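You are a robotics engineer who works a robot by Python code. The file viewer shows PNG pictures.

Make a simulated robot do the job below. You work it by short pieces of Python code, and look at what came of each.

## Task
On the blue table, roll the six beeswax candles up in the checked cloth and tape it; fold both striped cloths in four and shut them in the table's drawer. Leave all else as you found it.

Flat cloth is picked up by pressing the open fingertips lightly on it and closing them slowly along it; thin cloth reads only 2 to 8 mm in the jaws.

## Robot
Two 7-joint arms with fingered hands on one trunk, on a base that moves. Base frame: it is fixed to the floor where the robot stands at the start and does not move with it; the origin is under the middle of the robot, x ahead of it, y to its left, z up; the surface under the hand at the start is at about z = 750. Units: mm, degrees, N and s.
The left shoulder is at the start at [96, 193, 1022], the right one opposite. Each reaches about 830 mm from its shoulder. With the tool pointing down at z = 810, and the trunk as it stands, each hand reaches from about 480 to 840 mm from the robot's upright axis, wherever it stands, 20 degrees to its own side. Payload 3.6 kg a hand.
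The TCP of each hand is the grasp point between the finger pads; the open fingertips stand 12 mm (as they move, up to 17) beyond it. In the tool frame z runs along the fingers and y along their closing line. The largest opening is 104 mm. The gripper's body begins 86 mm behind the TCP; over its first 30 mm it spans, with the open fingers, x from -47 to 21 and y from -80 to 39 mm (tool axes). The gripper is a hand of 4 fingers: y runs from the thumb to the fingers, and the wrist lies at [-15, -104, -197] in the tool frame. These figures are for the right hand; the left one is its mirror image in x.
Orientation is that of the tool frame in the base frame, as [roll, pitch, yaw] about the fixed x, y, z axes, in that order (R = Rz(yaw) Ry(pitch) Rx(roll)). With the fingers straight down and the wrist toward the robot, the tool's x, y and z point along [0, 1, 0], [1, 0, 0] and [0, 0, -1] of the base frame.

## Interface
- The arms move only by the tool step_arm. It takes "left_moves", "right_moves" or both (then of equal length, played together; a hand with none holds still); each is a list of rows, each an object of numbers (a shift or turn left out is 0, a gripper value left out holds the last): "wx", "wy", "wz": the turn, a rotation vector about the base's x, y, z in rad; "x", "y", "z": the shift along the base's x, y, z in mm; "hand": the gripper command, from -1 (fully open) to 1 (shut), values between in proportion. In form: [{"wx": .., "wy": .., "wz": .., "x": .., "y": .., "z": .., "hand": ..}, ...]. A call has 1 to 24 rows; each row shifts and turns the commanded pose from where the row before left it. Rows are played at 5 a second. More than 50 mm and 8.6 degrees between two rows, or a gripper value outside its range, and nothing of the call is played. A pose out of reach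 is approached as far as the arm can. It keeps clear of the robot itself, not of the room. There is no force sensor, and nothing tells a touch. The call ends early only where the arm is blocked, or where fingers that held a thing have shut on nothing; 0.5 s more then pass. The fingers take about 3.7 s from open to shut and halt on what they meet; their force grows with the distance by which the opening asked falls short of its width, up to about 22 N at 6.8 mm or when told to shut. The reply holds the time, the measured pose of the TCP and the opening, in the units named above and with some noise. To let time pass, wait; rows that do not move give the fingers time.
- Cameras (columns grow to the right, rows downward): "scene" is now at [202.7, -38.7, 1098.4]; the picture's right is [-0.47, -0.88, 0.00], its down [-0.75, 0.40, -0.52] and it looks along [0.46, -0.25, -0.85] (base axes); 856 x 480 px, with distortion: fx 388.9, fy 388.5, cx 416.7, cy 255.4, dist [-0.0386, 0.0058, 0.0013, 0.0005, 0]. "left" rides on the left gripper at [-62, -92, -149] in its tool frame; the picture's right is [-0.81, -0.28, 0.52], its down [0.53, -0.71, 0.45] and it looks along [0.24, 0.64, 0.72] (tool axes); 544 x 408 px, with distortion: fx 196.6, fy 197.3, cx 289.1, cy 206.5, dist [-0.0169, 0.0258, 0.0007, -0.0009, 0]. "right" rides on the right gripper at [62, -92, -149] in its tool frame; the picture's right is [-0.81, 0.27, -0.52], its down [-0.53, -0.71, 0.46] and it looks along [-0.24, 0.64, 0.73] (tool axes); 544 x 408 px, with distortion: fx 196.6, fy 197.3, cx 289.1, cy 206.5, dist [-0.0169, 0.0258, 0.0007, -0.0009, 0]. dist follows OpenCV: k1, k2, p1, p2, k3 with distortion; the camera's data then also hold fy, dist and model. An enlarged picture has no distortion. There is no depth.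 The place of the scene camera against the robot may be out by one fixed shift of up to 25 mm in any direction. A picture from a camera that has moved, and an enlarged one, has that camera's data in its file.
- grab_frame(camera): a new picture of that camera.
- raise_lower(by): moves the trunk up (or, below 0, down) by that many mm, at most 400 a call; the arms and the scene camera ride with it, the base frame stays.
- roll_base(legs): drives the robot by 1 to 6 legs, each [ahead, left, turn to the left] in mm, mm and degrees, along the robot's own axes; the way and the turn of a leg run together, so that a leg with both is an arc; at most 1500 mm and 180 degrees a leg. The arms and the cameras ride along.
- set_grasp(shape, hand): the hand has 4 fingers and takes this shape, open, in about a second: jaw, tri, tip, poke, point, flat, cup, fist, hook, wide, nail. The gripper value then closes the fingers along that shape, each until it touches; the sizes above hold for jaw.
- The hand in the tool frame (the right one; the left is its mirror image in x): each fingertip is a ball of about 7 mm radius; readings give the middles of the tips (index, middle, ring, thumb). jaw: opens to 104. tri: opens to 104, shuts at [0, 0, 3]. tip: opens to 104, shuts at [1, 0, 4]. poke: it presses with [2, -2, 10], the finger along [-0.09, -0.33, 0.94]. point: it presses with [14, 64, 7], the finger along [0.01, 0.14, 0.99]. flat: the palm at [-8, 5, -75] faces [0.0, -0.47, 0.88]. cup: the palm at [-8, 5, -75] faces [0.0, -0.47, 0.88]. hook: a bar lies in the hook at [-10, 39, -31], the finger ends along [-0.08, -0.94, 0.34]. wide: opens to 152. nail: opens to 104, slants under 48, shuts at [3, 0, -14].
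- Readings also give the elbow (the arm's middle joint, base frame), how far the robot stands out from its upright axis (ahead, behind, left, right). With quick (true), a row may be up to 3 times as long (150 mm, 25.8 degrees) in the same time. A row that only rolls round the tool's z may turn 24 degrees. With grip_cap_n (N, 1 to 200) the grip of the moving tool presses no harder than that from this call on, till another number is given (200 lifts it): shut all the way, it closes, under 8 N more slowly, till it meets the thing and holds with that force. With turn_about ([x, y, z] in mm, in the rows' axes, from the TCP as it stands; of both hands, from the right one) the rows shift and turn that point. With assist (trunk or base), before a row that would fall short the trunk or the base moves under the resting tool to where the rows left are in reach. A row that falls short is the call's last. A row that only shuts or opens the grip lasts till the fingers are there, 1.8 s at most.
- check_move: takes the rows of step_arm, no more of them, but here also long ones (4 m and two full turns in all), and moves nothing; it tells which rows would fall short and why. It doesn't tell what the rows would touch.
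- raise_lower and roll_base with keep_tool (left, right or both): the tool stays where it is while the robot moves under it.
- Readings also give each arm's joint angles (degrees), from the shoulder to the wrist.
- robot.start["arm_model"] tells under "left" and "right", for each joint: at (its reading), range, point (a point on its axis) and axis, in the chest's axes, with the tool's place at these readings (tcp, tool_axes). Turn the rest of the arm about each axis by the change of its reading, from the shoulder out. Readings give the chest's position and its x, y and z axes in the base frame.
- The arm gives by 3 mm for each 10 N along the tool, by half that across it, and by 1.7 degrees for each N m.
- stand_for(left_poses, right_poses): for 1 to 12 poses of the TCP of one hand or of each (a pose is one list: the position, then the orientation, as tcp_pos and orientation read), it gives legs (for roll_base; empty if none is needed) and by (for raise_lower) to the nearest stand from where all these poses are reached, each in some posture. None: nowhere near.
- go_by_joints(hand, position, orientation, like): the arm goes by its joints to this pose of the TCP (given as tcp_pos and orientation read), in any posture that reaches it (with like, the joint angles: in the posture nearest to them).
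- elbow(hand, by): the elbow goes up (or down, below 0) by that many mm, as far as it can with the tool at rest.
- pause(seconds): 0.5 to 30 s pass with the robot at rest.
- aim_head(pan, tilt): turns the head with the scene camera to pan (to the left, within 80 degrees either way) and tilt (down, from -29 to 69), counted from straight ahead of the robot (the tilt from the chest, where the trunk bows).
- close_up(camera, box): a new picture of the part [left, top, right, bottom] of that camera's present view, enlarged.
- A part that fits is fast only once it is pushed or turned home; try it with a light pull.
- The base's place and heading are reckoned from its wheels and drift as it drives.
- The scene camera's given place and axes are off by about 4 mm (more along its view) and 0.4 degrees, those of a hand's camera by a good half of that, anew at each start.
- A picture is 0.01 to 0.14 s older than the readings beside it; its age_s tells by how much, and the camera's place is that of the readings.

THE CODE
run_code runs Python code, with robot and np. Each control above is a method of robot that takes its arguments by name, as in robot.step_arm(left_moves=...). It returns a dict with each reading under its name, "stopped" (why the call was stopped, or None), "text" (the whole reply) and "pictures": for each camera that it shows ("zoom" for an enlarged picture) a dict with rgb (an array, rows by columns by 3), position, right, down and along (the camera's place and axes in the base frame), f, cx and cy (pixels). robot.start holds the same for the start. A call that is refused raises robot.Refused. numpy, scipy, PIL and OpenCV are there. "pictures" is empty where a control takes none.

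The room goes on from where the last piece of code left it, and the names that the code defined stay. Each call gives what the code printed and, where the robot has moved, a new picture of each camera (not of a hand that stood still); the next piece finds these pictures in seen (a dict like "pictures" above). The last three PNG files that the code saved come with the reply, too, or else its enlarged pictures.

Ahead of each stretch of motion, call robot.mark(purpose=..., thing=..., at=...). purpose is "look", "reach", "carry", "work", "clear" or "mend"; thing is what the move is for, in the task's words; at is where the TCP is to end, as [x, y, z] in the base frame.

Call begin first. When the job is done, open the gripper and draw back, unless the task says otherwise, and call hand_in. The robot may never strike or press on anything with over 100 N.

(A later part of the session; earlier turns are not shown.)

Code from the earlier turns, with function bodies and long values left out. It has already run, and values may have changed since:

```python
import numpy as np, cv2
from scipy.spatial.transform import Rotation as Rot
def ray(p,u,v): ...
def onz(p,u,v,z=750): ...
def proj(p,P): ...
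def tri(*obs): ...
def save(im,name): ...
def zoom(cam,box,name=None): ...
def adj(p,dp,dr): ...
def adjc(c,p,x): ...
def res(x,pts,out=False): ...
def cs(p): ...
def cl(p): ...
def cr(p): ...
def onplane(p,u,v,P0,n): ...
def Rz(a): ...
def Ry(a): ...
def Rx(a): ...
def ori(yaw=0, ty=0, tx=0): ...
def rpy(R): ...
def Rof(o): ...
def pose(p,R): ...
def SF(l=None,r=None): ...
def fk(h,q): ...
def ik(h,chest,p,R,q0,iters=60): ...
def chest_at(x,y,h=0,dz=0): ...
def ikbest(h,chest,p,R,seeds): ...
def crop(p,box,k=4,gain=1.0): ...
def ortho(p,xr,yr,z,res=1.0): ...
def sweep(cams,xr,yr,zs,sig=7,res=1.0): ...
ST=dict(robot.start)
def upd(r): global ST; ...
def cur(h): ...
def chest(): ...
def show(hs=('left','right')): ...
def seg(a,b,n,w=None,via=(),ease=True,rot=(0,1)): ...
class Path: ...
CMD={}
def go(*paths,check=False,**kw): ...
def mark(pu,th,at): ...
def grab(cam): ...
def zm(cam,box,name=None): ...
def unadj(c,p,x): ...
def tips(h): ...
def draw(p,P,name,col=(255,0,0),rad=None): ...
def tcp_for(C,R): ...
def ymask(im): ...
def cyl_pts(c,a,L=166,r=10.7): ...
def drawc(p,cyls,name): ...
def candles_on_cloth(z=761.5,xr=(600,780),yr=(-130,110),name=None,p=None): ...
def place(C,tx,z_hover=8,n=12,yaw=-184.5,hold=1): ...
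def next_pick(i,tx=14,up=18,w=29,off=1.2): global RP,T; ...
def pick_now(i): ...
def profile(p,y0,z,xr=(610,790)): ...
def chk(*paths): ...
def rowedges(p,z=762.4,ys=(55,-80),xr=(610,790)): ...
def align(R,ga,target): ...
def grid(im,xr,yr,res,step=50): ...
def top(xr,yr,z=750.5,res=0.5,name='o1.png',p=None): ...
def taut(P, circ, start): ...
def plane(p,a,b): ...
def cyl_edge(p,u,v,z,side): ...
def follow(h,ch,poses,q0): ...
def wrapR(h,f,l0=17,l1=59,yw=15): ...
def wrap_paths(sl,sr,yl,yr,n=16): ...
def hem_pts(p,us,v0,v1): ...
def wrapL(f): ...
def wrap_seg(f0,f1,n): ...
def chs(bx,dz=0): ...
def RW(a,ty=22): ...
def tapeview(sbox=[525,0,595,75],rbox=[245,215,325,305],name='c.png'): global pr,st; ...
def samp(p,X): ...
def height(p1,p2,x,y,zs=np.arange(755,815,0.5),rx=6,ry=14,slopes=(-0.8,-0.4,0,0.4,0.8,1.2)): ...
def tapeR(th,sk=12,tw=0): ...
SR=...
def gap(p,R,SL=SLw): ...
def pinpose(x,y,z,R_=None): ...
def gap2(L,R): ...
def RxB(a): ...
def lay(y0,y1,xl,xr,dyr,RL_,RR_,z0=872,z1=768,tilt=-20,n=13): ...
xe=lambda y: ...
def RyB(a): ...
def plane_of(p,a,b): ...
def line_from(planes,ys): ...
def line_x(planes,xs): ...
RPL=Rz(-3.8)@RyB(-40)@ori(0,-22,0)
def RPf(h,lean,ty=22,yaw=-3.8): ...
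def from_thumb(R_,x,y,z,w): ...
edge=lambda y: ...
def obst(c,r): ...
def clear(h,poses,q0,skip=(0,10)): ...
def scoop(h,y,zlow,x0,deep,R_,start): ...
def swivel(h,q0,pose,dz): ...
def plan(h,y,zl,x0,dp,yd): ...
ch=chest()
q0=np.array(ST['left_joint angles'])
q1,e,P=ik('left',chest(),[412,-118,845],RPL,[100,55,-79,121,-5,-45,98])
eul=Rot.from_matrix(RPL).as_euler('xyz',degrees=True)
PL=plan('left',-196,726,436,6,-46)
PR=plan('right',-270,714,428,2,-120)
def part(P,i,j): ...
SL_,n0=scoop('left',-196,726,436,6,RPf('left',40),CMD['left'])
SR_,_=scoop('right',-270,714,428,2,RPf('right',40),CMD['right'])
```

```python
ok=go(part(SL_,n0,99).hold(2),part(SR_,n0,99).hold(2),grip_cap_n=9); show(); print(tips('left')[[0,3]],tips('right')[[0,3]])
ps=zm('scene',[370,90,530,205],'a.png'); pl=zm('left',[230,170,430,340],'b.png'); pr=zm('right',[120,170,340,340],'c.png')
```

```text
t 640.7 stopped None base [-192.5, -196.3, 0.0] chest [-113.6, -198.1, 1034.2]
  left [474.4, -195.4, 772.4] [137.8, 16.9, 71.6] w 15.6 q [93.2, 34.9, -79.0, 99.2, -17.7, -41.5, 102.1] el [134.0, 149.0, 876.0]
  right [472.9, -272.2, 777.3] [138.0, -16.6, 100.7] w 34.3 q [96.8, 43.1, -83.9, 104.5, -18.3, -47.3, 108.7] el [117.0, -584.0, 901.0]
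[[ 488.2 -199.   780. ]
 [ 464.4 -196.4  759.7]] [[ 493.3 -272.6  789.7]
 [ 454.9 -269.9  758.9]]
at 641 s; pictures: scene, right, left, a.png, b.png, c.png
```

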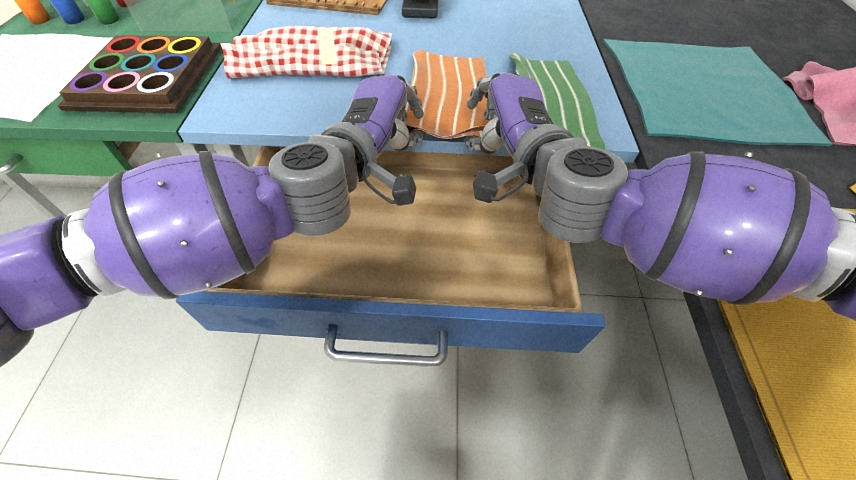

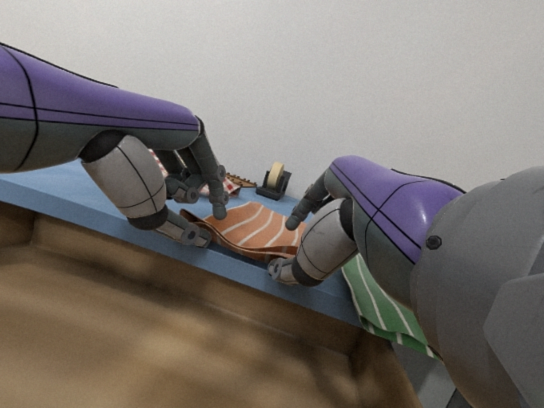

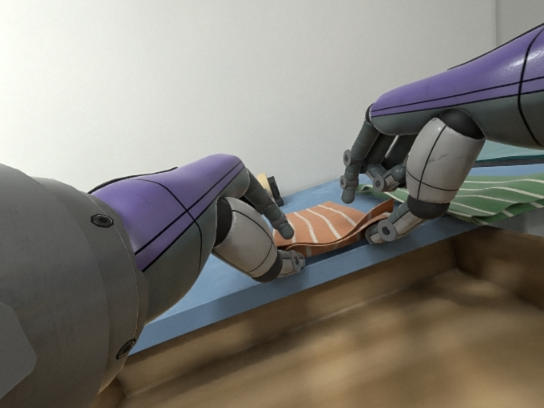

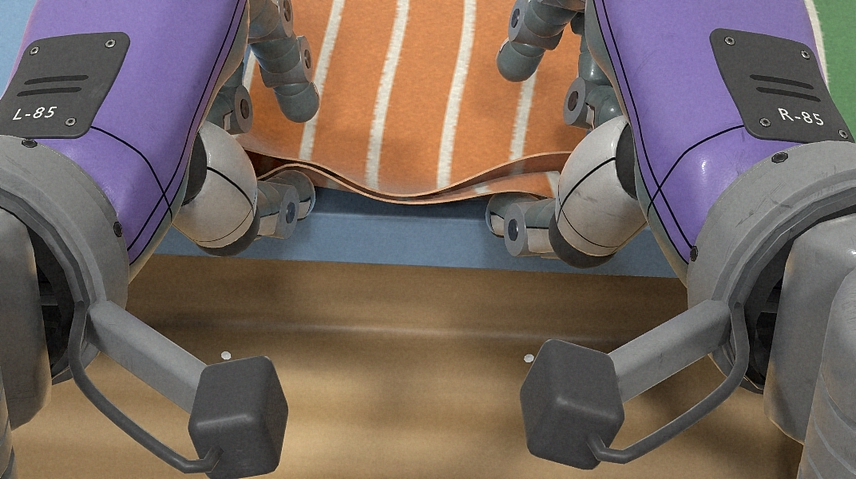

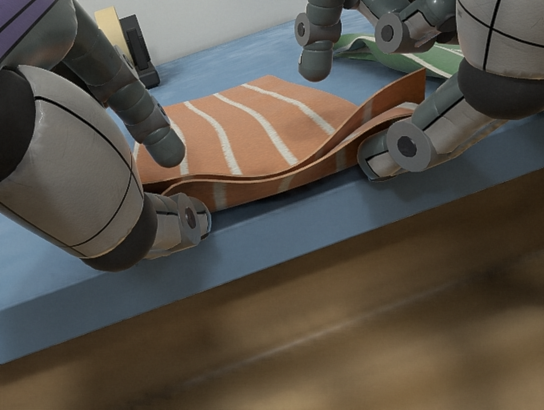

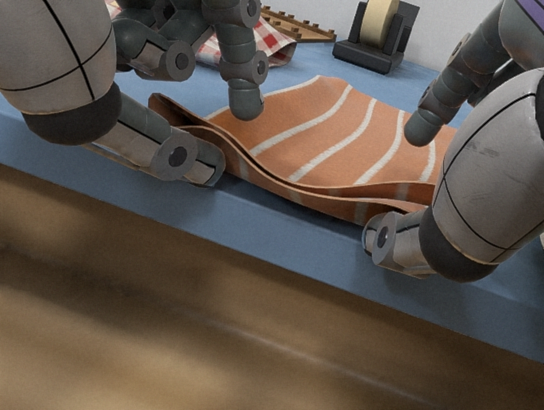

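```python
print('top L',tri((ps,306,160),(pl,190,177),(pr,253,157)))
print('top mid',tri((ps,372,190),(pl,236,176),(pr,290,181)))
print('top R',tri((ps,515,161),(pl,362,111),(pr,402,186)))
print('bot R',tri((ps,481,189),(pl,337,148),(pr,362,203)))
print('bot L',tri((pl,216,184),(pr,237,157)), tri((ps,285,170),(pl,178,184),(pr,203,129)))
print('top corner',tri((pl,424,69),(ps,575,152)))
s=grab('scene'); print('far end',onz(s,484,57,753),onz(s,414,51,760))
```

```text
top L (array([ 487.3, -203.7,  760.5]), [5.1, 5.7, 5.0])
top mid (array([ 475.9, -223.3,  758.8]), [5.5, 6.9, 4.7])
top R (array([ 462.4, -269.3,  776. ]), [1.2, 0.9, 1.4])
bot R (array([ 464.1, -258. ,  764.2]), [2.2, 2.0, 0.8])
bot L (array([ 465. , -208.5,  767.6]), [1.1, 1.1]) (array([ 459. , -194.6,  775. ]), [2.0, 1.2, 1.2])
top corner (array([ 448. , -285.7,  788.4]), [0.6, 0.6])
far end [ 685.9 -312.4  753. ] [ 691.4 -190.4  760. ]
at 641 s; pictures: none, as the robot has not moved
```

```python
RL_=RPf('left',40); RR_=RPf('right',40)
L=Path('left',CMD['left']); R=Path('right',CMD['right'])
for wl,wr in ((14,28),(14,23),(14,18),(10,13),(6,8),(3,3),(0,0),(0,0),(0,0)):
    L.add(from_thumb(RL_,465.5,-196,759.5,max(wl,4)),RL_,wl); R.add(from_thumb(RR_,458.5,-270,759.5,max(wr,4)),RR_,wr)
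ok=go(L,R,grip_cap_n=8); show(); print(ST['left_fingertips'],ST['right_fingertips'])
ps=zm('scene',[390,100,510,185],'a.png'); pl=zm('left',[260,190,410,300],'b.png'); pr=zm('right',[160,180,320,300],'c.png')
```

```text
t 644.2 stopped None base [-192.5, -196.3, 0.0] chest [-113.6, -198.1, 1034.2]
  left [470.2, -195.8, 768.6] [137.8, 16.9, 71.6] w 3.5 q [92.4, 35.0, -78.8, 99.8, -18.5, -41.8, 102.3] el [131.0, 149.0, 873.0]
  right [463.3, -271.6, 767.4] [138.0, -16.6, 100.7] w 0.0 q [94.8, 43.4, -83.7, 105.6, -20.4, -48.1, 109.5] el [111.0, -585.0, 894.0]
[[-1.6, 7.8, 3.9], [8.7, -2.4, -59.0], [24.3, -4.1, -65.3], [-0.9, -6.8, 2.3]] [[2.0, 1.9, 4.2], [-9.9, -2.2, -56.4], [-25.2, -5.7, -64.0], [-0.4, -12.1, 2.3]]
at 644 s; pictures: scene, right, left, a.png, b.png, c.png
```

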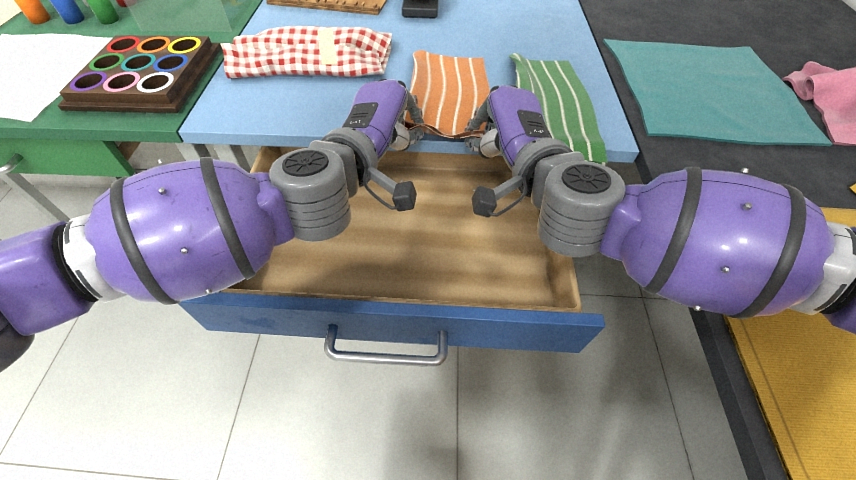

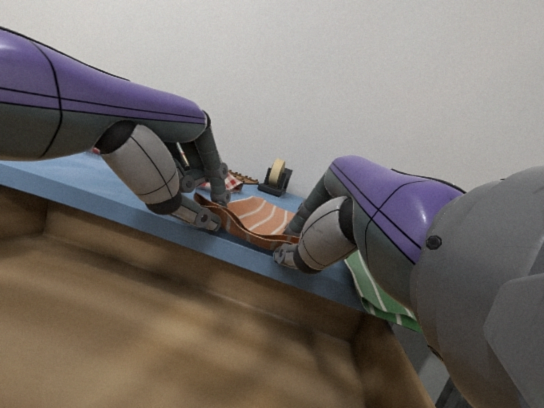

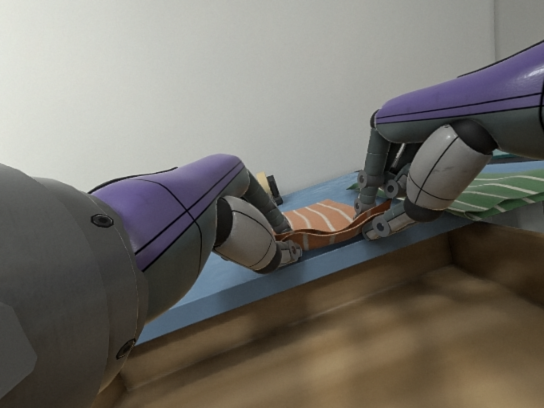

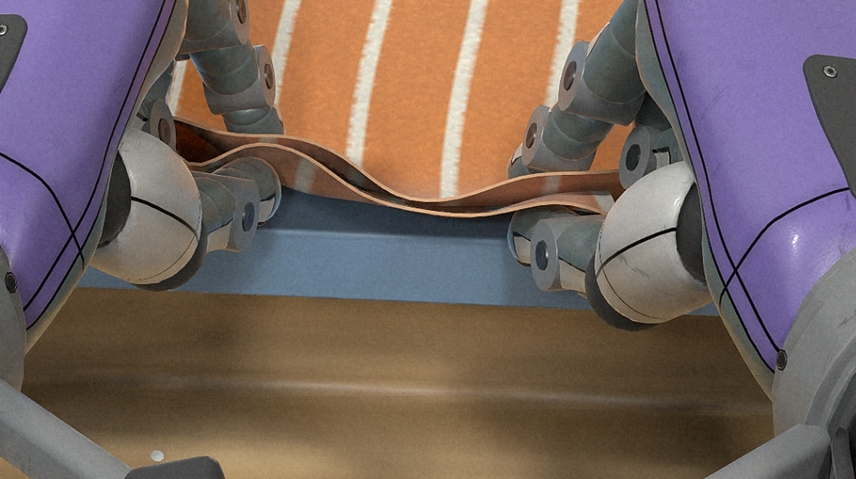

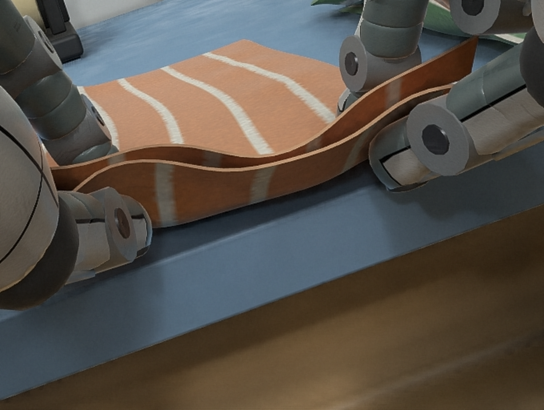

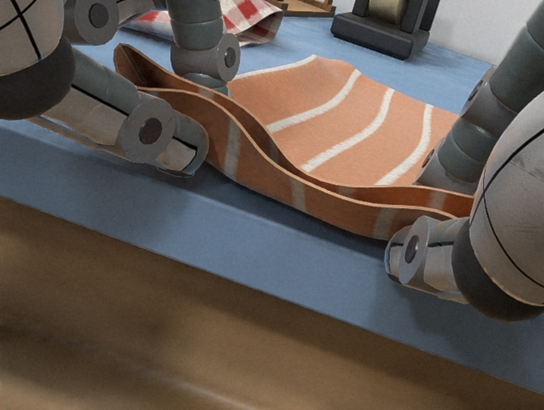

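```python
mark('carry','orange striped cloth',[390,-46,680])
L=Path('left',CMD['left']).to([445,-189,860],RPf('left',20),n=6)
R=Path('right',CMD['right']).to([440,-271,860],RPf('right',20),n=6)
t=chk(L,R)
if 'every row' in t: ok=go(L,R)
show(); print(ST['left_fingertips'],ST['right_fingertips'])
ps=zm('scene',[370,20,530,180],'a.png')
```

```text
every row is in reach
left fingertips at the last pose, as now bent (base frame): [[453.0, -193.0, 860.0], [427.0, -157.0, 908.0], [426.0, -140.0, 907.0], [438.0, -190.0, 857.0]]
right fingertips at the last pose, as now bent (base frame): [[443.0, -268.0, 857.0], [418.0, -299.0, 904.0], [414.0, -317.0, 904.0], [429.0, -269.0, 853.0]]
t 645.9 stopped None base [-192.5, -196.3, 0.0] chest [-113.6, -198.1, 1034.0]
  left [444.2, -190.3, 860.5] [158.6, 21.1, 78.3] w 3.5 q [116.6, 39.0, -83.0, 108.3, 33.0, -53.6, 85.1] el [161.0, 167.0, 979.0]
  right [439.2, -270.1, 860.5] [158.8, -20.6, 93.9] w 0.0 q [118.1, 46.8, -85.0, 113.7, 31.1, -56.8, 90.4] el [133.0, -599.0, 989.0]
[[-1.6, 7.8, 3.9], [8.7, -2.4, -59.0], [24.3, -4.1, -65.3], [-0.9, -6.8, 2.3]] [[2.0, 1.9, 4.2], [-9.2, -1.7, -57.8], [-25.2, -3.6, -65.7], [-0.4, -12.1, 2.3]]
at 646 s; pictures: scene, right, left, a.png
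```

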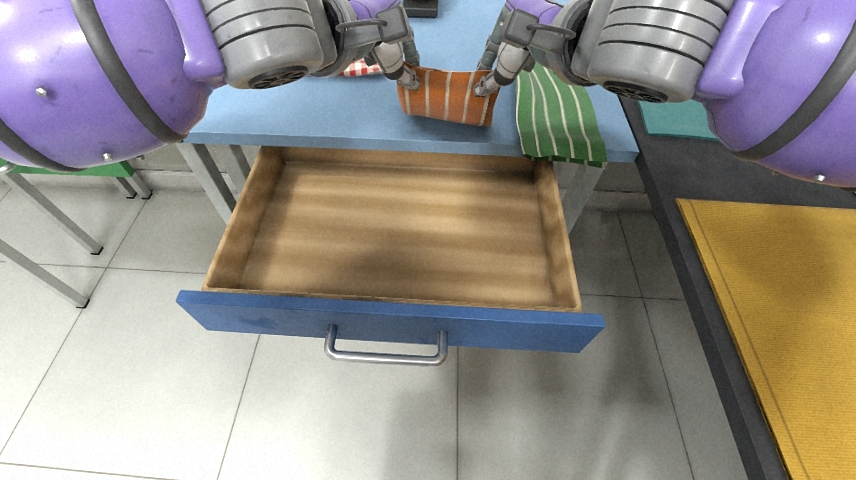

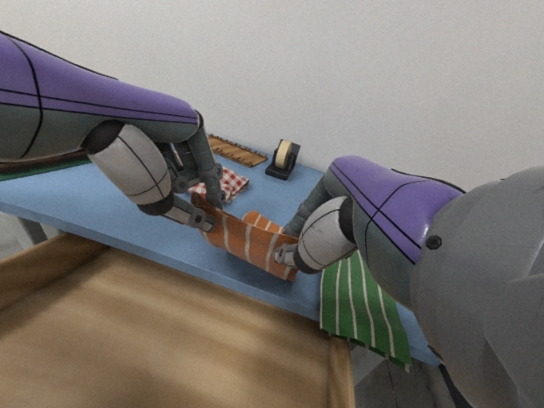

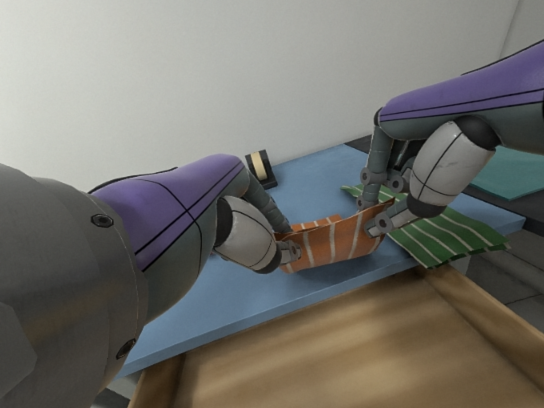

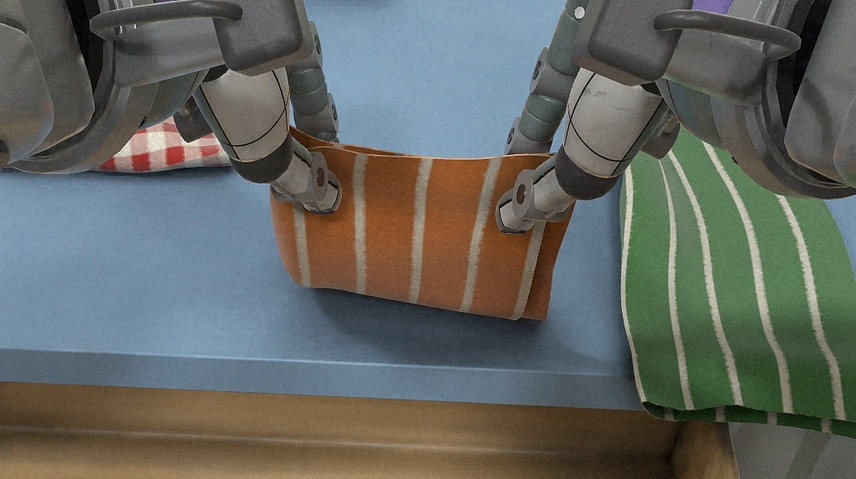

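```python
DY=np.array([-5.4,-82,0.])
L=Path('left',CMD['left']); R=Path('right',CMD['right'])
seq=[[418,-180,960],[405,-130,992],[402,-70,975]]
L.to([402,-42,903],RPf('left',0),n=15,via=seq,rot=(0,0.6)); R.to(np.array([402,-42,903])+DY,RPf('right',0),n=15,via=[np.array(a)+DY for a in seq],rot=(0,0.6))
print(np.array([a for a,b,w in L.pts]).round())
t=chk(L,R)
if 'every row' in t: ok=go(L.hold(2),R.hold(2))
show()
```

```text
[[ 443. -188.  868.]
 [ 440. -186.  880.]
 [ 436. -184.  894.]
 [ 431. -179.  910.]
 [ 426. -172.  927.]
 [ 420. -161.  944.]
 [ 415. -145.  958.]
 [ 410. -126.  966.]
 [ 406. -105.  966.]
 [ 404.  -86.  959.]
 [ 403.  -70.  947.]
 [ 402.  -59.  934.]
 [ 402.  -51.  922.]
 [ 402.  -45.  911.]
 [ 402.  -42.  903.]]
every row is in reach
left fingertips at the last pose, as now bent (base frame): [[409.0, -46.0, 900.0], [401.0, -11.0, 955.0], [401.0, 6.0, 955.0], [394.0, -43.0, 902.0]]
right fingertips at the last pose, as now bent (base frame): [[398.0, -121.0, 899.0], [392.0, -154.0, 953.0], [389.0, -172.0, 954.0], [384.0, -122.0, 900.0]]
t 649.5 stopped None base [-192.5, -196.3, 0.0] chest [-113.6, -198.1, 1033.9]
  left [400.3, -43.8, 904.5] [-179.8, 22.4, 86.2] w 2.3 q [125.0, 58.1, -76.7, 106.1, 79.0, -61.4, 54.2] el [94.0, 243.0, 1023.0]
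  right [395.5, -123.6, 903.7] [-180.0, -21.8, 86.3] w 0.0 q [131.0, 21.3, -84.5, 99.9, 59.5, -73.2, 93.3] el [201.0, -479.0, 1047.0]
at 650 s; pictures: scene, right, left
```

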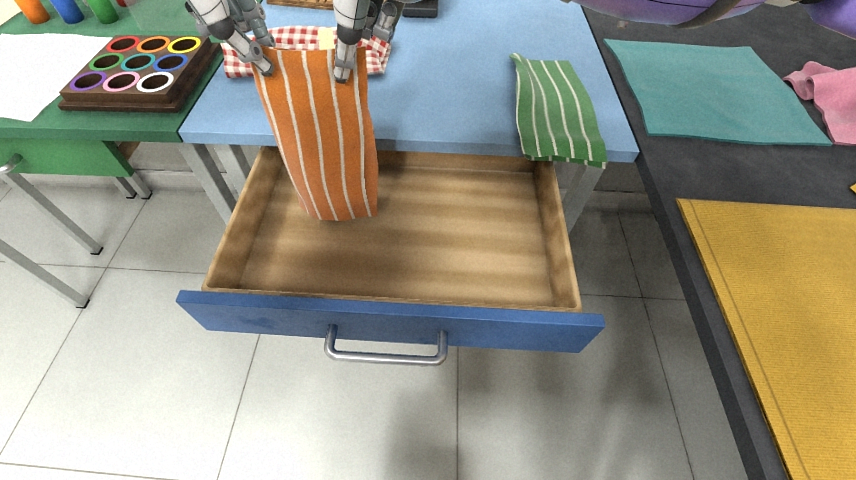

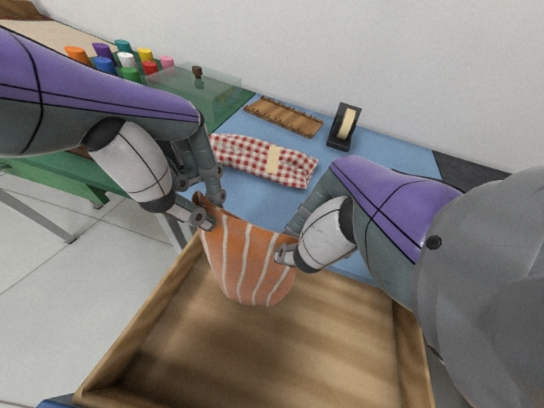

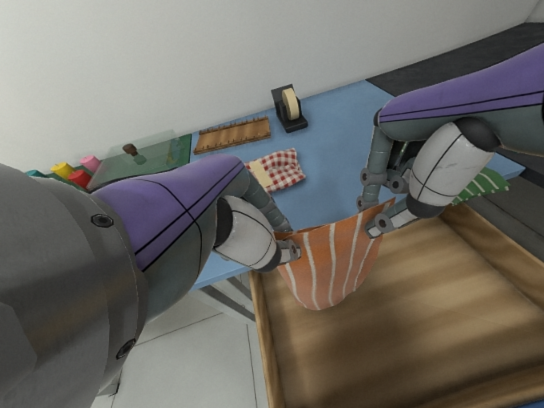

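```python
ps=zm('scene',[230,30,420,240],'a.png'); pl=zm('left',[255,190,405,325],'b.png'); pr=zm('right',[180,185,320,320],'c.png')
```

```text
at 650 s; pictures: a.png, b.png, c.png
```

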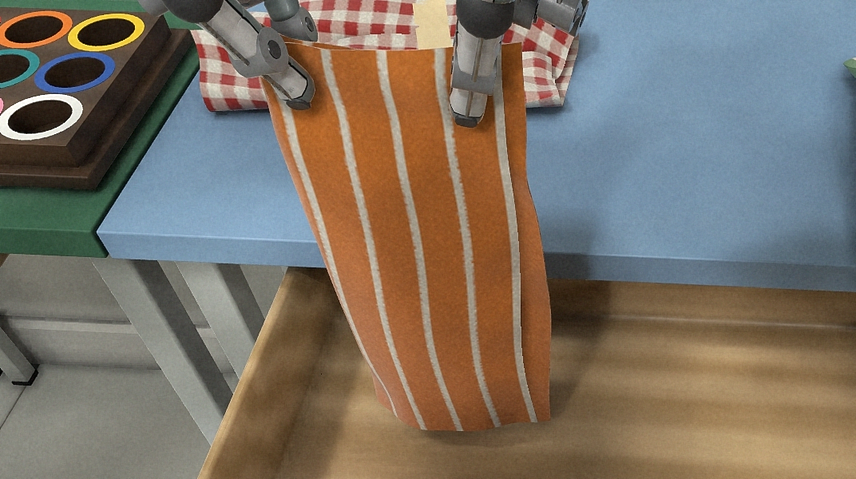

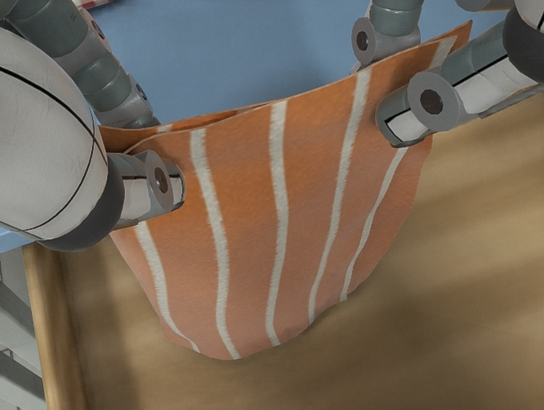

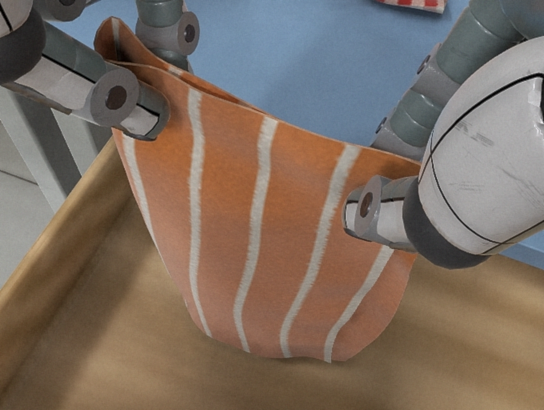

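```python
for a,b,c in [((424,430),(236,359),(209,336)),((461,431),(276,345),(247,352)),((498,426),(311,322),(288,357)),((534,422),(343,301),(327,362))]:
    print(tri((ps,*a),(pl,*b),(pr,*c)))
print(tri((ps,397,417),(pl,198,351)))
for a,b,c in [((326,50),(198,129),(195,89)),((381,51),(279,101),(270,119)),((440,49),(365,68),(353,145))]:
    print('top',tri((ps,*a),(pl,*b),(pr,*c)))
print(tips('left')[[0,3]],tips('right')[[0,3]])
```

```text
(array([392.3, -54.2, 666.6]), [0.6, 0.6, 1.1])
(array([389.5, -79.5, 668.9]), [0.5, 0.7, 1.3])
(array([ 392.5, -104.1,  670.7]), [0.7, 0.5, 1.2])
(array([ 395.8, -127.7,  671. ]), [0.6, 0.5, 1.1])
(array([404.9, -33.9, 665.5]), [0.4, 0.4])
top (array([400.3, -60.3, 914.1]), [0.7, 0.2, 0.8])
top (array([397.2, -85. , 915.4]), [0.8, 0.7, 1.1])
top (array([ 394.8, -111. ,  917.9]), [0.8, 0.7, 0.8])
[[407.9 -47.3 901.5]
 [393.9 -45.5 901.9]] [[ 397.6 -120.3  900.5]
 [ 383.5 -122.3  901.4]]
at 650 s; pictures: none, as the robot has not moved
```

```python
mark('work','orange striped cloth',[363,-42,680])
def both(pts,leans,yl,dy=DY):
    L=Path('left',CMD['left']); R=Path('right',CMD['right'])
    for (x,z),le in zip(pts,leans):
        p_=np.array([x,yl-0.066*(x-400),z]); L.add(p_,RPf('left',le)); R.add(p_+dy,RPf('right',le))
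    return L,R
pts=[(399,897),(393,888),(384,879),(372,868),(358,855),(343,841),(327,826),(311,811),(296,797),(283,786),(273,778),(268,774)]
L,R=both(pts,[0]*12,-42)
t=chk(L,R)
if 'every row' in t: ok=go(L,R)
show()
pl=zm('left',[200,130,440,340],'b.png'); pr=zm('right',[140,120,380,340],'c.png')
```

```text
every row is in reach
left fingertips at the last pose, as now bent (base frame): [[275.0, -37.0, 771.0], [267.0, -2.0, 826.0], [267.0, 15.0, 826.0], [261.0, -35.0, 772.0]]
right fingertips at the last pose, as now bent (base frame): [[264.0, -112.0, 770.0], [258.0, -145.0, 824.0], [255.0, -163.0, 825.0], [250.0, -113.0, 771.0]]
t 653.0 stopped None base [-192.5, -196.3, 0.0] chest [-113.5, -198.0, 1033.3]
  left [267.0, -34.6, 774.8] [-179.8, 22.4, 86.4] w 2.3 q [106.5, 77.0, -83.9, 135.4, 51.5, -48.0, 74.2] el [-2.0, 292.0, 990.0]
  right [262.5, -114.6, 773.9] [179.9, -21.7, 86.1] w 0.0 q [117.8, 21.5, -96.2, 125.8, 35.5, -83.0, 119.8] el [198.0, -480.0, 971.0]
at 653 s; pictures: scene, right, left, b.png, c.png
```

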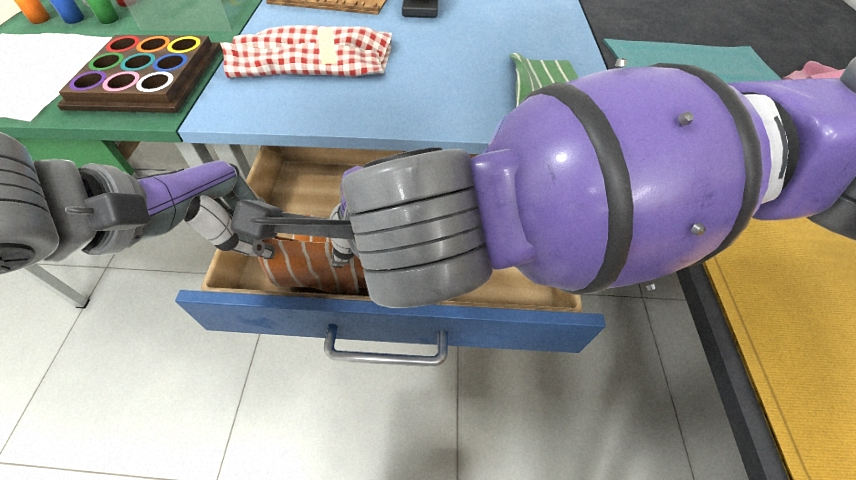

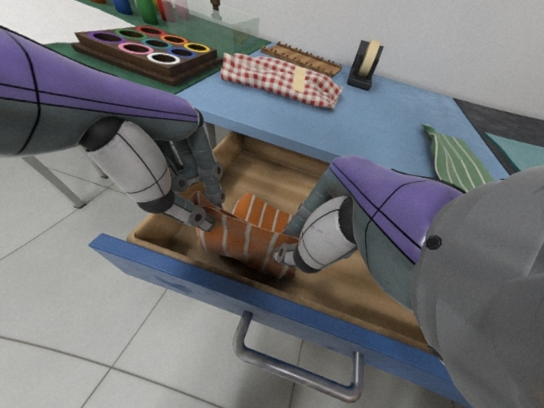

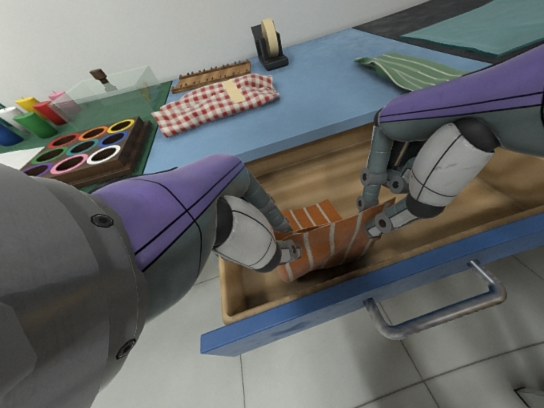

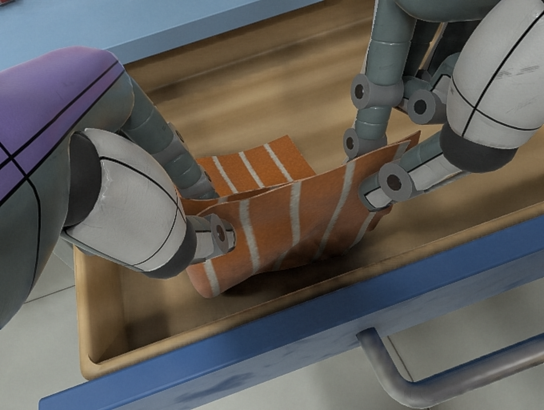

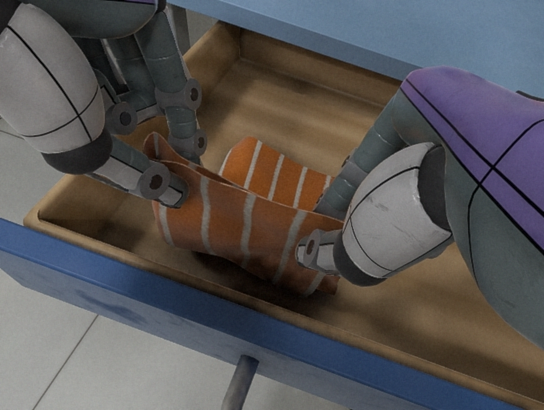

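```python
for a,b in [((213,157),(281,155)),((240,152),(303,168)),((266,145),(327,177))]: print(tri((pl,*a),(pr,*b)))
print(onz(pl,288,136,654),onz(pr,247,137,665),onz(pr,259,141,660))
```

```text
(array([403.6, -62.6, 650.2]), [0.3, 0.3])
(array([396.8, -87.8, 649.6]), [1.0, 1.0])
(array([ 394.3, -113.3,  648.8]), [0.5, 0.5])
[ 391.3 -134.7  654. ] [401.  -27.4 665. ] [404.6 -38.6 660. ]
at 653 s; pictures: none, as the robot has not moved
```

```python
pts=[(274,774),(287,772),(304,766),(322,756),(339,743),(353,728),(364,713),(372,700),(377,690),(379,684)]
leans=[0,-2,-5,-8,-12,-15,-18,-21,-23,-25]
L=Path('left',CMD['left']); R=Path('right',CMD['right'])
for i,((x,z),le) in enumerate(zip(pts,leans)):
    p_=np.array([x,-33.3+(-46+33.3)*(x-268)/111,z]); L.add(p_,RPf('left',le)); R.add(p_+DY,RPf('right',le))
for h,P in (('left',L),('right',R)): print(clear(h,[(a,b) for a,b,w in P.pts],ST[h+'_joint angles'])['worst'])
t=chk(L,R)
if 'every row' in t: ok=go(L,R)
show()
pl=zm('left',[200,150,440,360],'b.png'); pr=zm('right',[140,140,380,360],'c.png'); ps=zm('scene',[220,140,450,310],'a.png')
```

```text
(12.2, 9, 9, 4)
(22.4, 9, 3, 0)
every row is in reach
left fingertips at the last pose, as now bent (base frame): [[384.0, -50.0, 678.0], [400.0, -17.0, 732.0], [400.0, 1.0, 733.0], [372.0, -48.0, 685.0]]
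right fingertips at the last pose, as now bent (base frame): [[374.0, -125.0, 680.0], [391.0, -159.0, 730.0], [388.0, -177.0, 732.0], [361.0, -126.0, 686.0]]
t 655.6 stopped None base [-192.5, -196.3, 0.0] chest [-113.6, -198.2, 1033.7]
  left [378.3, -47.3, 685.7] [-153.1, 20.1, 96.0] w 2.3 q [110.1, 46.5, -88.8, 85.0, 86.9, -56.8, 44.5] el [130.0, 200.0, 955.0]
  right [372.8, -127.0, 684.9] [-152.9, -19.9, 76.1] w 0.0 q [112.0, 17.0, -92.5, 79.7, 70.7, -59.6, 81.6] el [198.0, -455.0, 942.0]
at 656 s; pictures: scene, right, left, b.png, c.png, a.png
```

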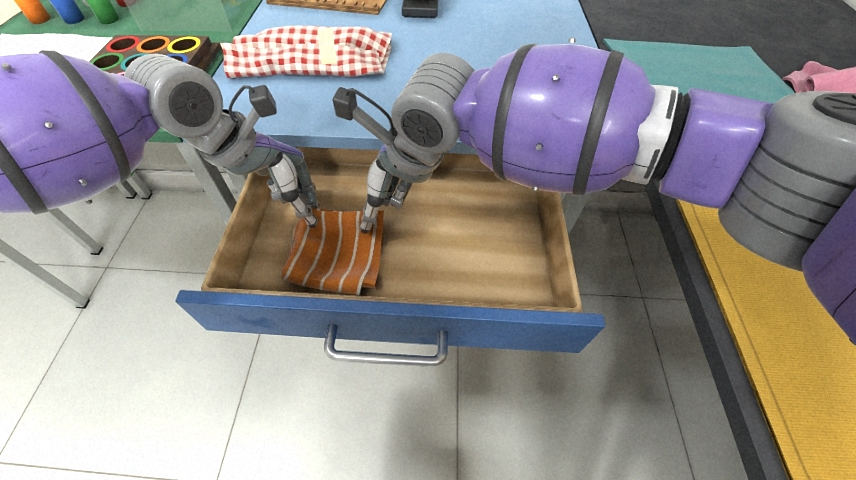

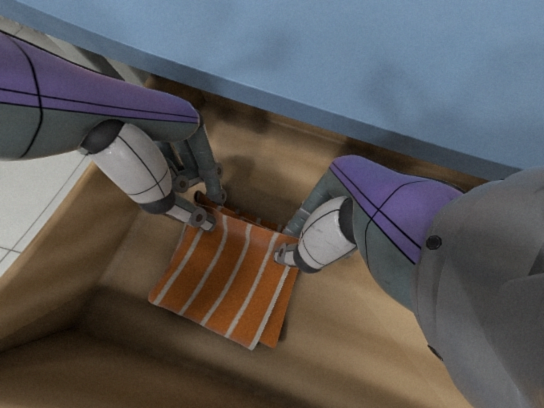

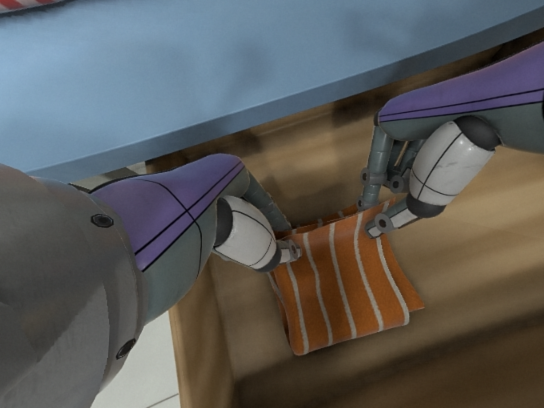

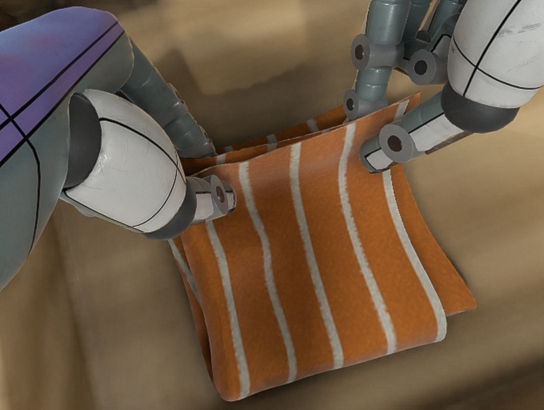

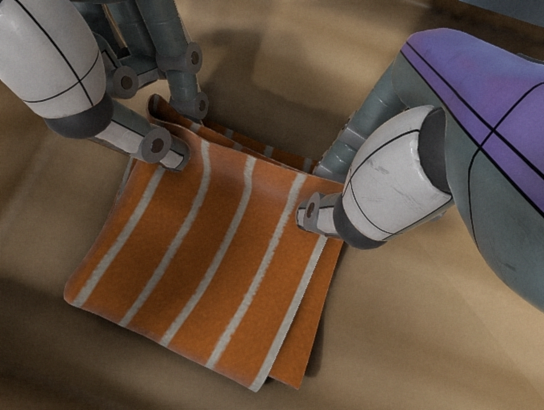

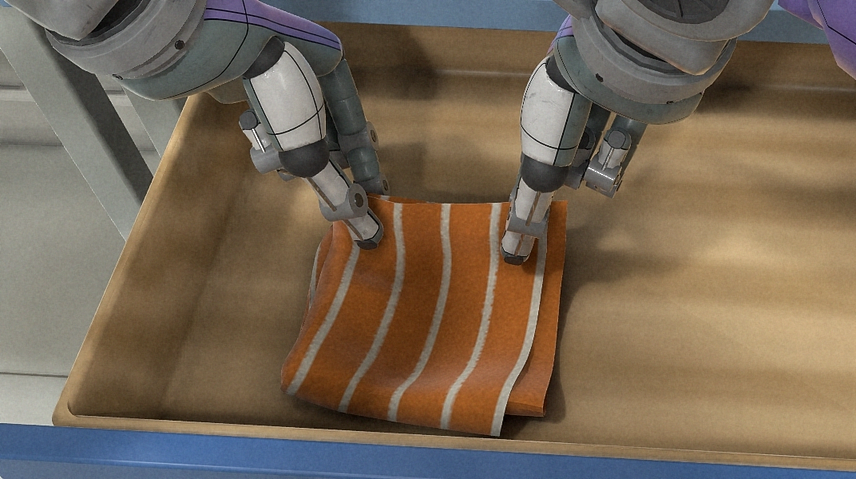

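```python
print('top hem',tri((pl,296,141),(pr,251,157),(ps,446,204)),'bottom end',tri((pl,271,135),(pr,269,147)))
mark('clear','orange striped cloth',[385,-46,770])
L=Path('left',CMD['left']); R=Path('right',CMD['right'])
for d,w in (([0,0,0],6),([1.5,0,1],12),([2,0,1.5],17),([2.5,0,1.5],22),([3,0,2],26),([4,0,3],28),([3,0,7],28),([0,0,14],28),([-4,0,24],28),([-6,0,30],28)):
    L.add(L.a[0]+d,None,w); R.add(R.a[0]+d,None,w)
for h,P in (('left',L),('right',R)): print(clear(h,[(a,b) for a,b,w in P.pts],ST[h+'_joint angles'])['worst'])
t=chk(L,R)
if 'every row' in t: ok=go(L,R)
show()
pl=zm('left',[200,190,440,400],'b.png'); pr=zm('right',[140,180,380,400],'c.png'); ps=zm('scene',[220,140,450,310],'a.png')
```

```text
top hem (array([380.5, -88.8, 695.5]), [1.2, 1.0, 0.9]) bottom end (array([394.7, -88.7, 649.4]), [0.5, 0.5])
(8.9, 6, 3, 0)
(9.3, 6, 3, 0)
every row is in reach
left fingertips at the last pose, as now bent (base frame): [[390.0, -50.0, 762.0], [406.0, -17.0, 816.0], [406.0, 1.0, 817.0], [378.0, -48.0, 769.0]]
right fingertips at the last pose, as now bent (base frame): [[380.0, -125.0, 764.0], [397.0, -159.0, 814.0], [394.0, -177.0, 816.0], [367.0, -126.0, 770.0]]
t 658.5 stopped None base [-192.5, -196.3, 0.0] chest [-113.4, -198.1, 1033.4]
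  left [384.9, -45.9, 769.1] [-153.4, 19.9, 96.1] w 27.7 q [118.6, 48.2, -86.4, 88.2, 91.0, -65.8, 46.6] el [132.0, 207.0, 990.0]
  right [379.0, -128.1, 768.0] [-153.1, -19.8, 76.1] w 29.6 q [119.5, 18.3, -88.3, 83.2, 76.7, -67.3, 81.8] el [204.0, -462.0, 984.0]
at 658 s; pictures: scene, right, left, b.png, c.png, a.png
```

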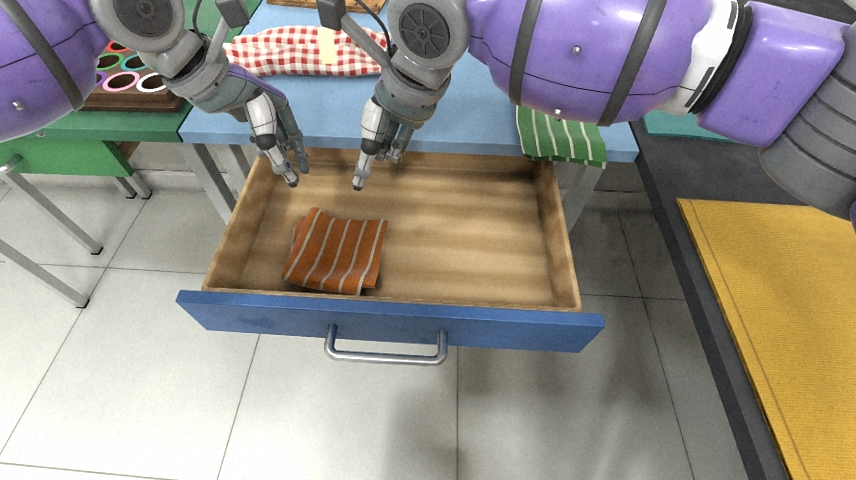

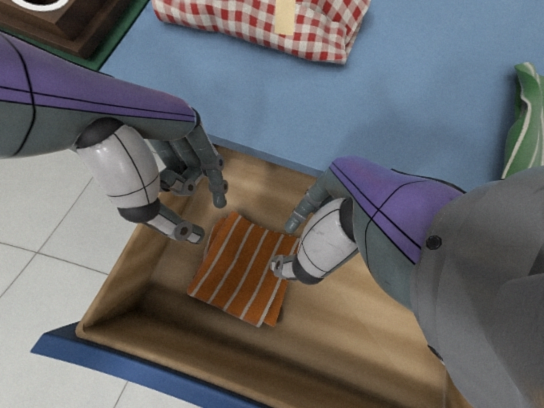

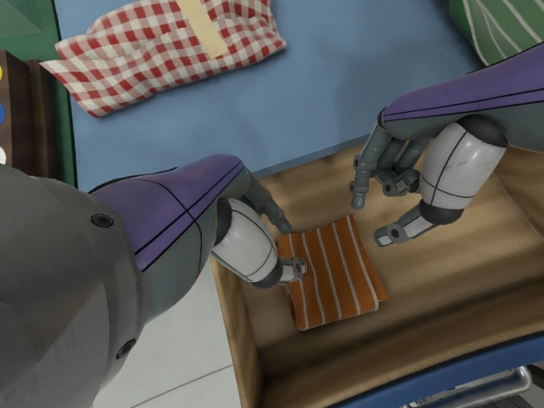

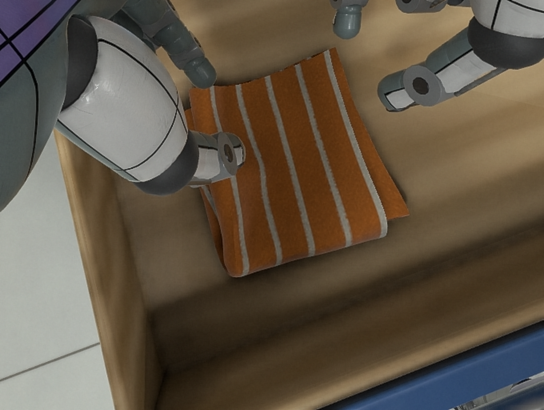

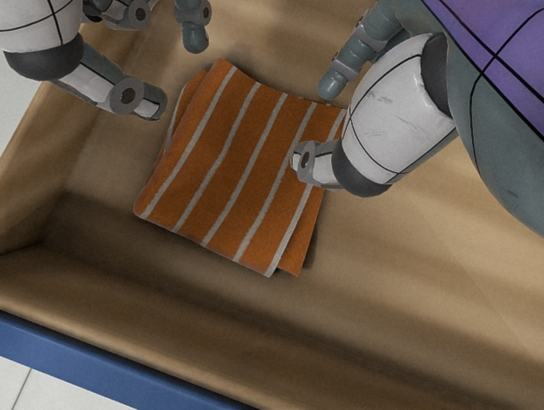

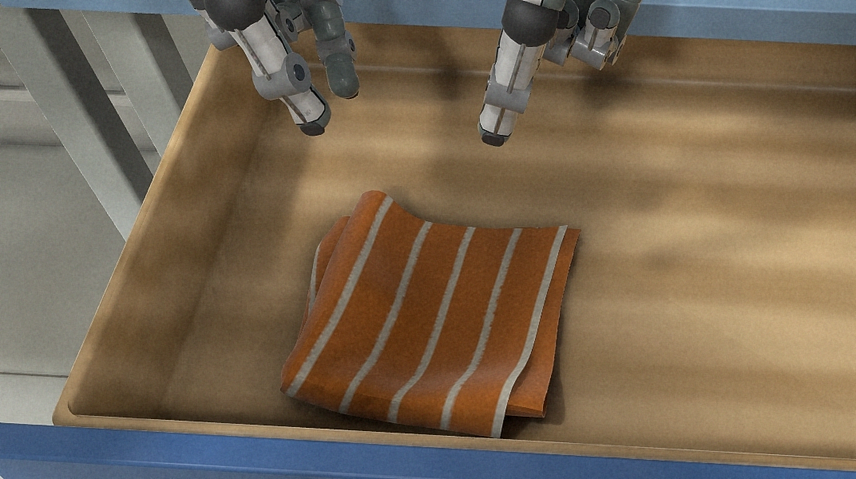

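```python
print('far left',tri((ps,372,191),(pr,222,58)),'far right',tri((ps,580,230),(pl,334,47)),'near left',tri((ps,283,390),(pl,232,275),(pr,136,213)),'near right',tri((ps,500,437),(pl,386,235),(pr,271,277)))
s=grab('scene'); print('green',[onz(s,u,v,z) for u,v,z in [(523,152,755),(604,163,740),(603,168,730)]])
mark('reach','green striped cloth',[448,-368,750])
RL_=RPf('left',38,30); RR_=RPf('right',38,14)
L=Path('left',CMD['left']).to([385,-345,805],RL_,n=13,via=[[375,-170,820]],w=50)
R=Path('right',CMD['right']).to([380,-435,810],RR_,n=13,via=[[370,-260,825]],w=62)
for h,P in (('left',L),('right',R)): print(clear(h,[(a,b) for a,b,w in P.pts],ST[h+'_joint angles']))
print(gap2(L,R)); t=chk(L,R)
if 'every row' in t and gap2(L,R)>10: ok=go(L,R)
show()
```

```text
far left (array([412.8, -40.3, 668. ]), [0.1, 0.1]) far right (array([ 402.4, -152.1,  647.9]), [0.2, 0.2]) near left (array([289.6, -15.9, 664. ]), [1.2, 0.6, 1.7]) near right (array([ 270.3, -121.2,  654.3]), [1.9, 0.5, 1.5])
green [array([ 436.6, -339.8,  755. ]), array([ 432.8, -456.8,  740. ]), array([ 433.4, -459.6,  730. ])]
{'worst': (54.0, 0, 8, 0), 'err': np.float64(0.0), 'qmin': array([ 99.,  19., -89.,  93., -15., -62.,  50.]), 'qmax': array([118.,  51., -86., 115.,  87., -52., 108.])}
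{'worst': (55.4, 0, 8, 0), 'err': np.float64(0.0), 'qmin': array([107.,  21., -96.,  89., -16., -66.,  85.]), 'qmax': array([124.,  77., -90., 129.,  71., -44., 111.])}
23.1
every row is in reach
left fingertips at the last pose, as now bent (base frame): [[403.0, -348.0, 815.0], [361.0, -313.0, 832.0], [361.0, -294.0, 828.0], [369.0, -345.0, 790.0]]
right fingertips at the last pose, as now bent (base frame): [[398.0, -435.0, 819.0], [349.0, -453.0, 842.0], [342.0, -470.0, 842.0], [365.0, -433.0, 794.0]]
t 661.5 stopped None base [-192.5, -196.3, 0.1] chest [-113.5, -198.1, 1033.7]
  left [384.5, -344.8, 805.6] [138.0, 23.5, 66.6] w 49.1 q [97.5, 18.7, -86.8, 107.0, -15.6, -60.4, 105.9] el [170.0, 66.0, 874.0]
  right [379.8, -435.0, 809.3] [141.5, -11.3, 94.8] w 59.7 q [105.1, 76.6, -93.4, 127.3, -15.3, -44.0, 110.2] el [-7.0, -688.0, 983.0]
at 661 s; pictures: scene, right, left
```

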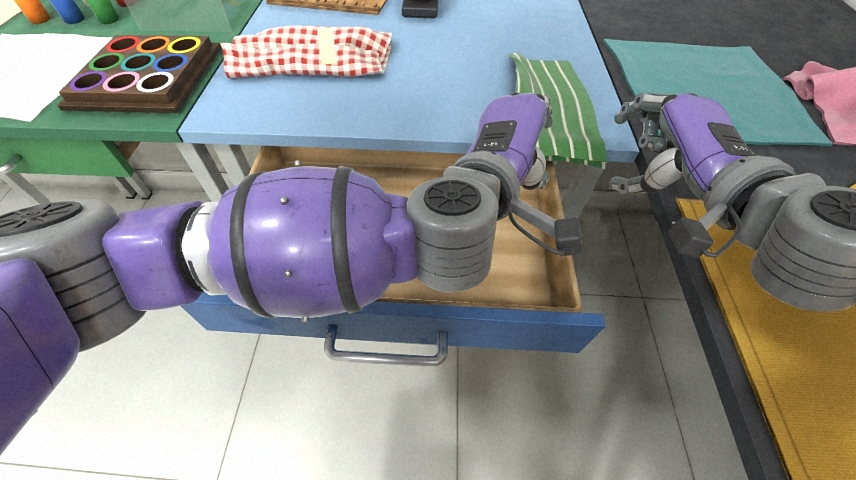

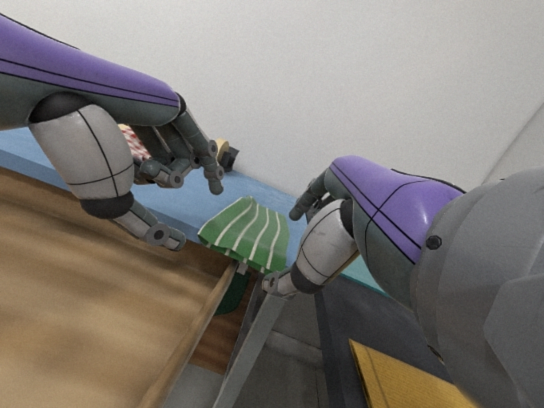

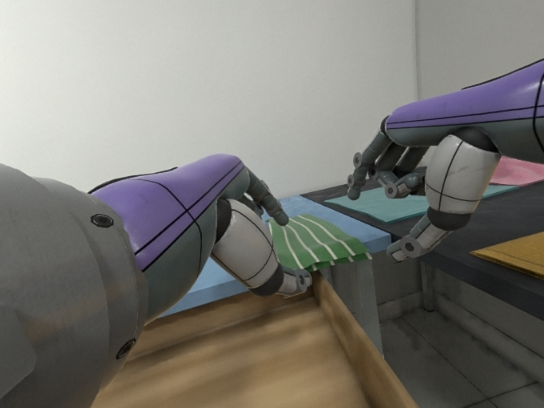

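```python
ps=zm('scene',[530,130,660,200],'a.png'); pl=zm('left',[270,210,400,305],'b.png'); pr=zm('right',[185,205,305,295],'c.png')
```

```text
at 661 s; pictures: a.png, b.png, c.png
```

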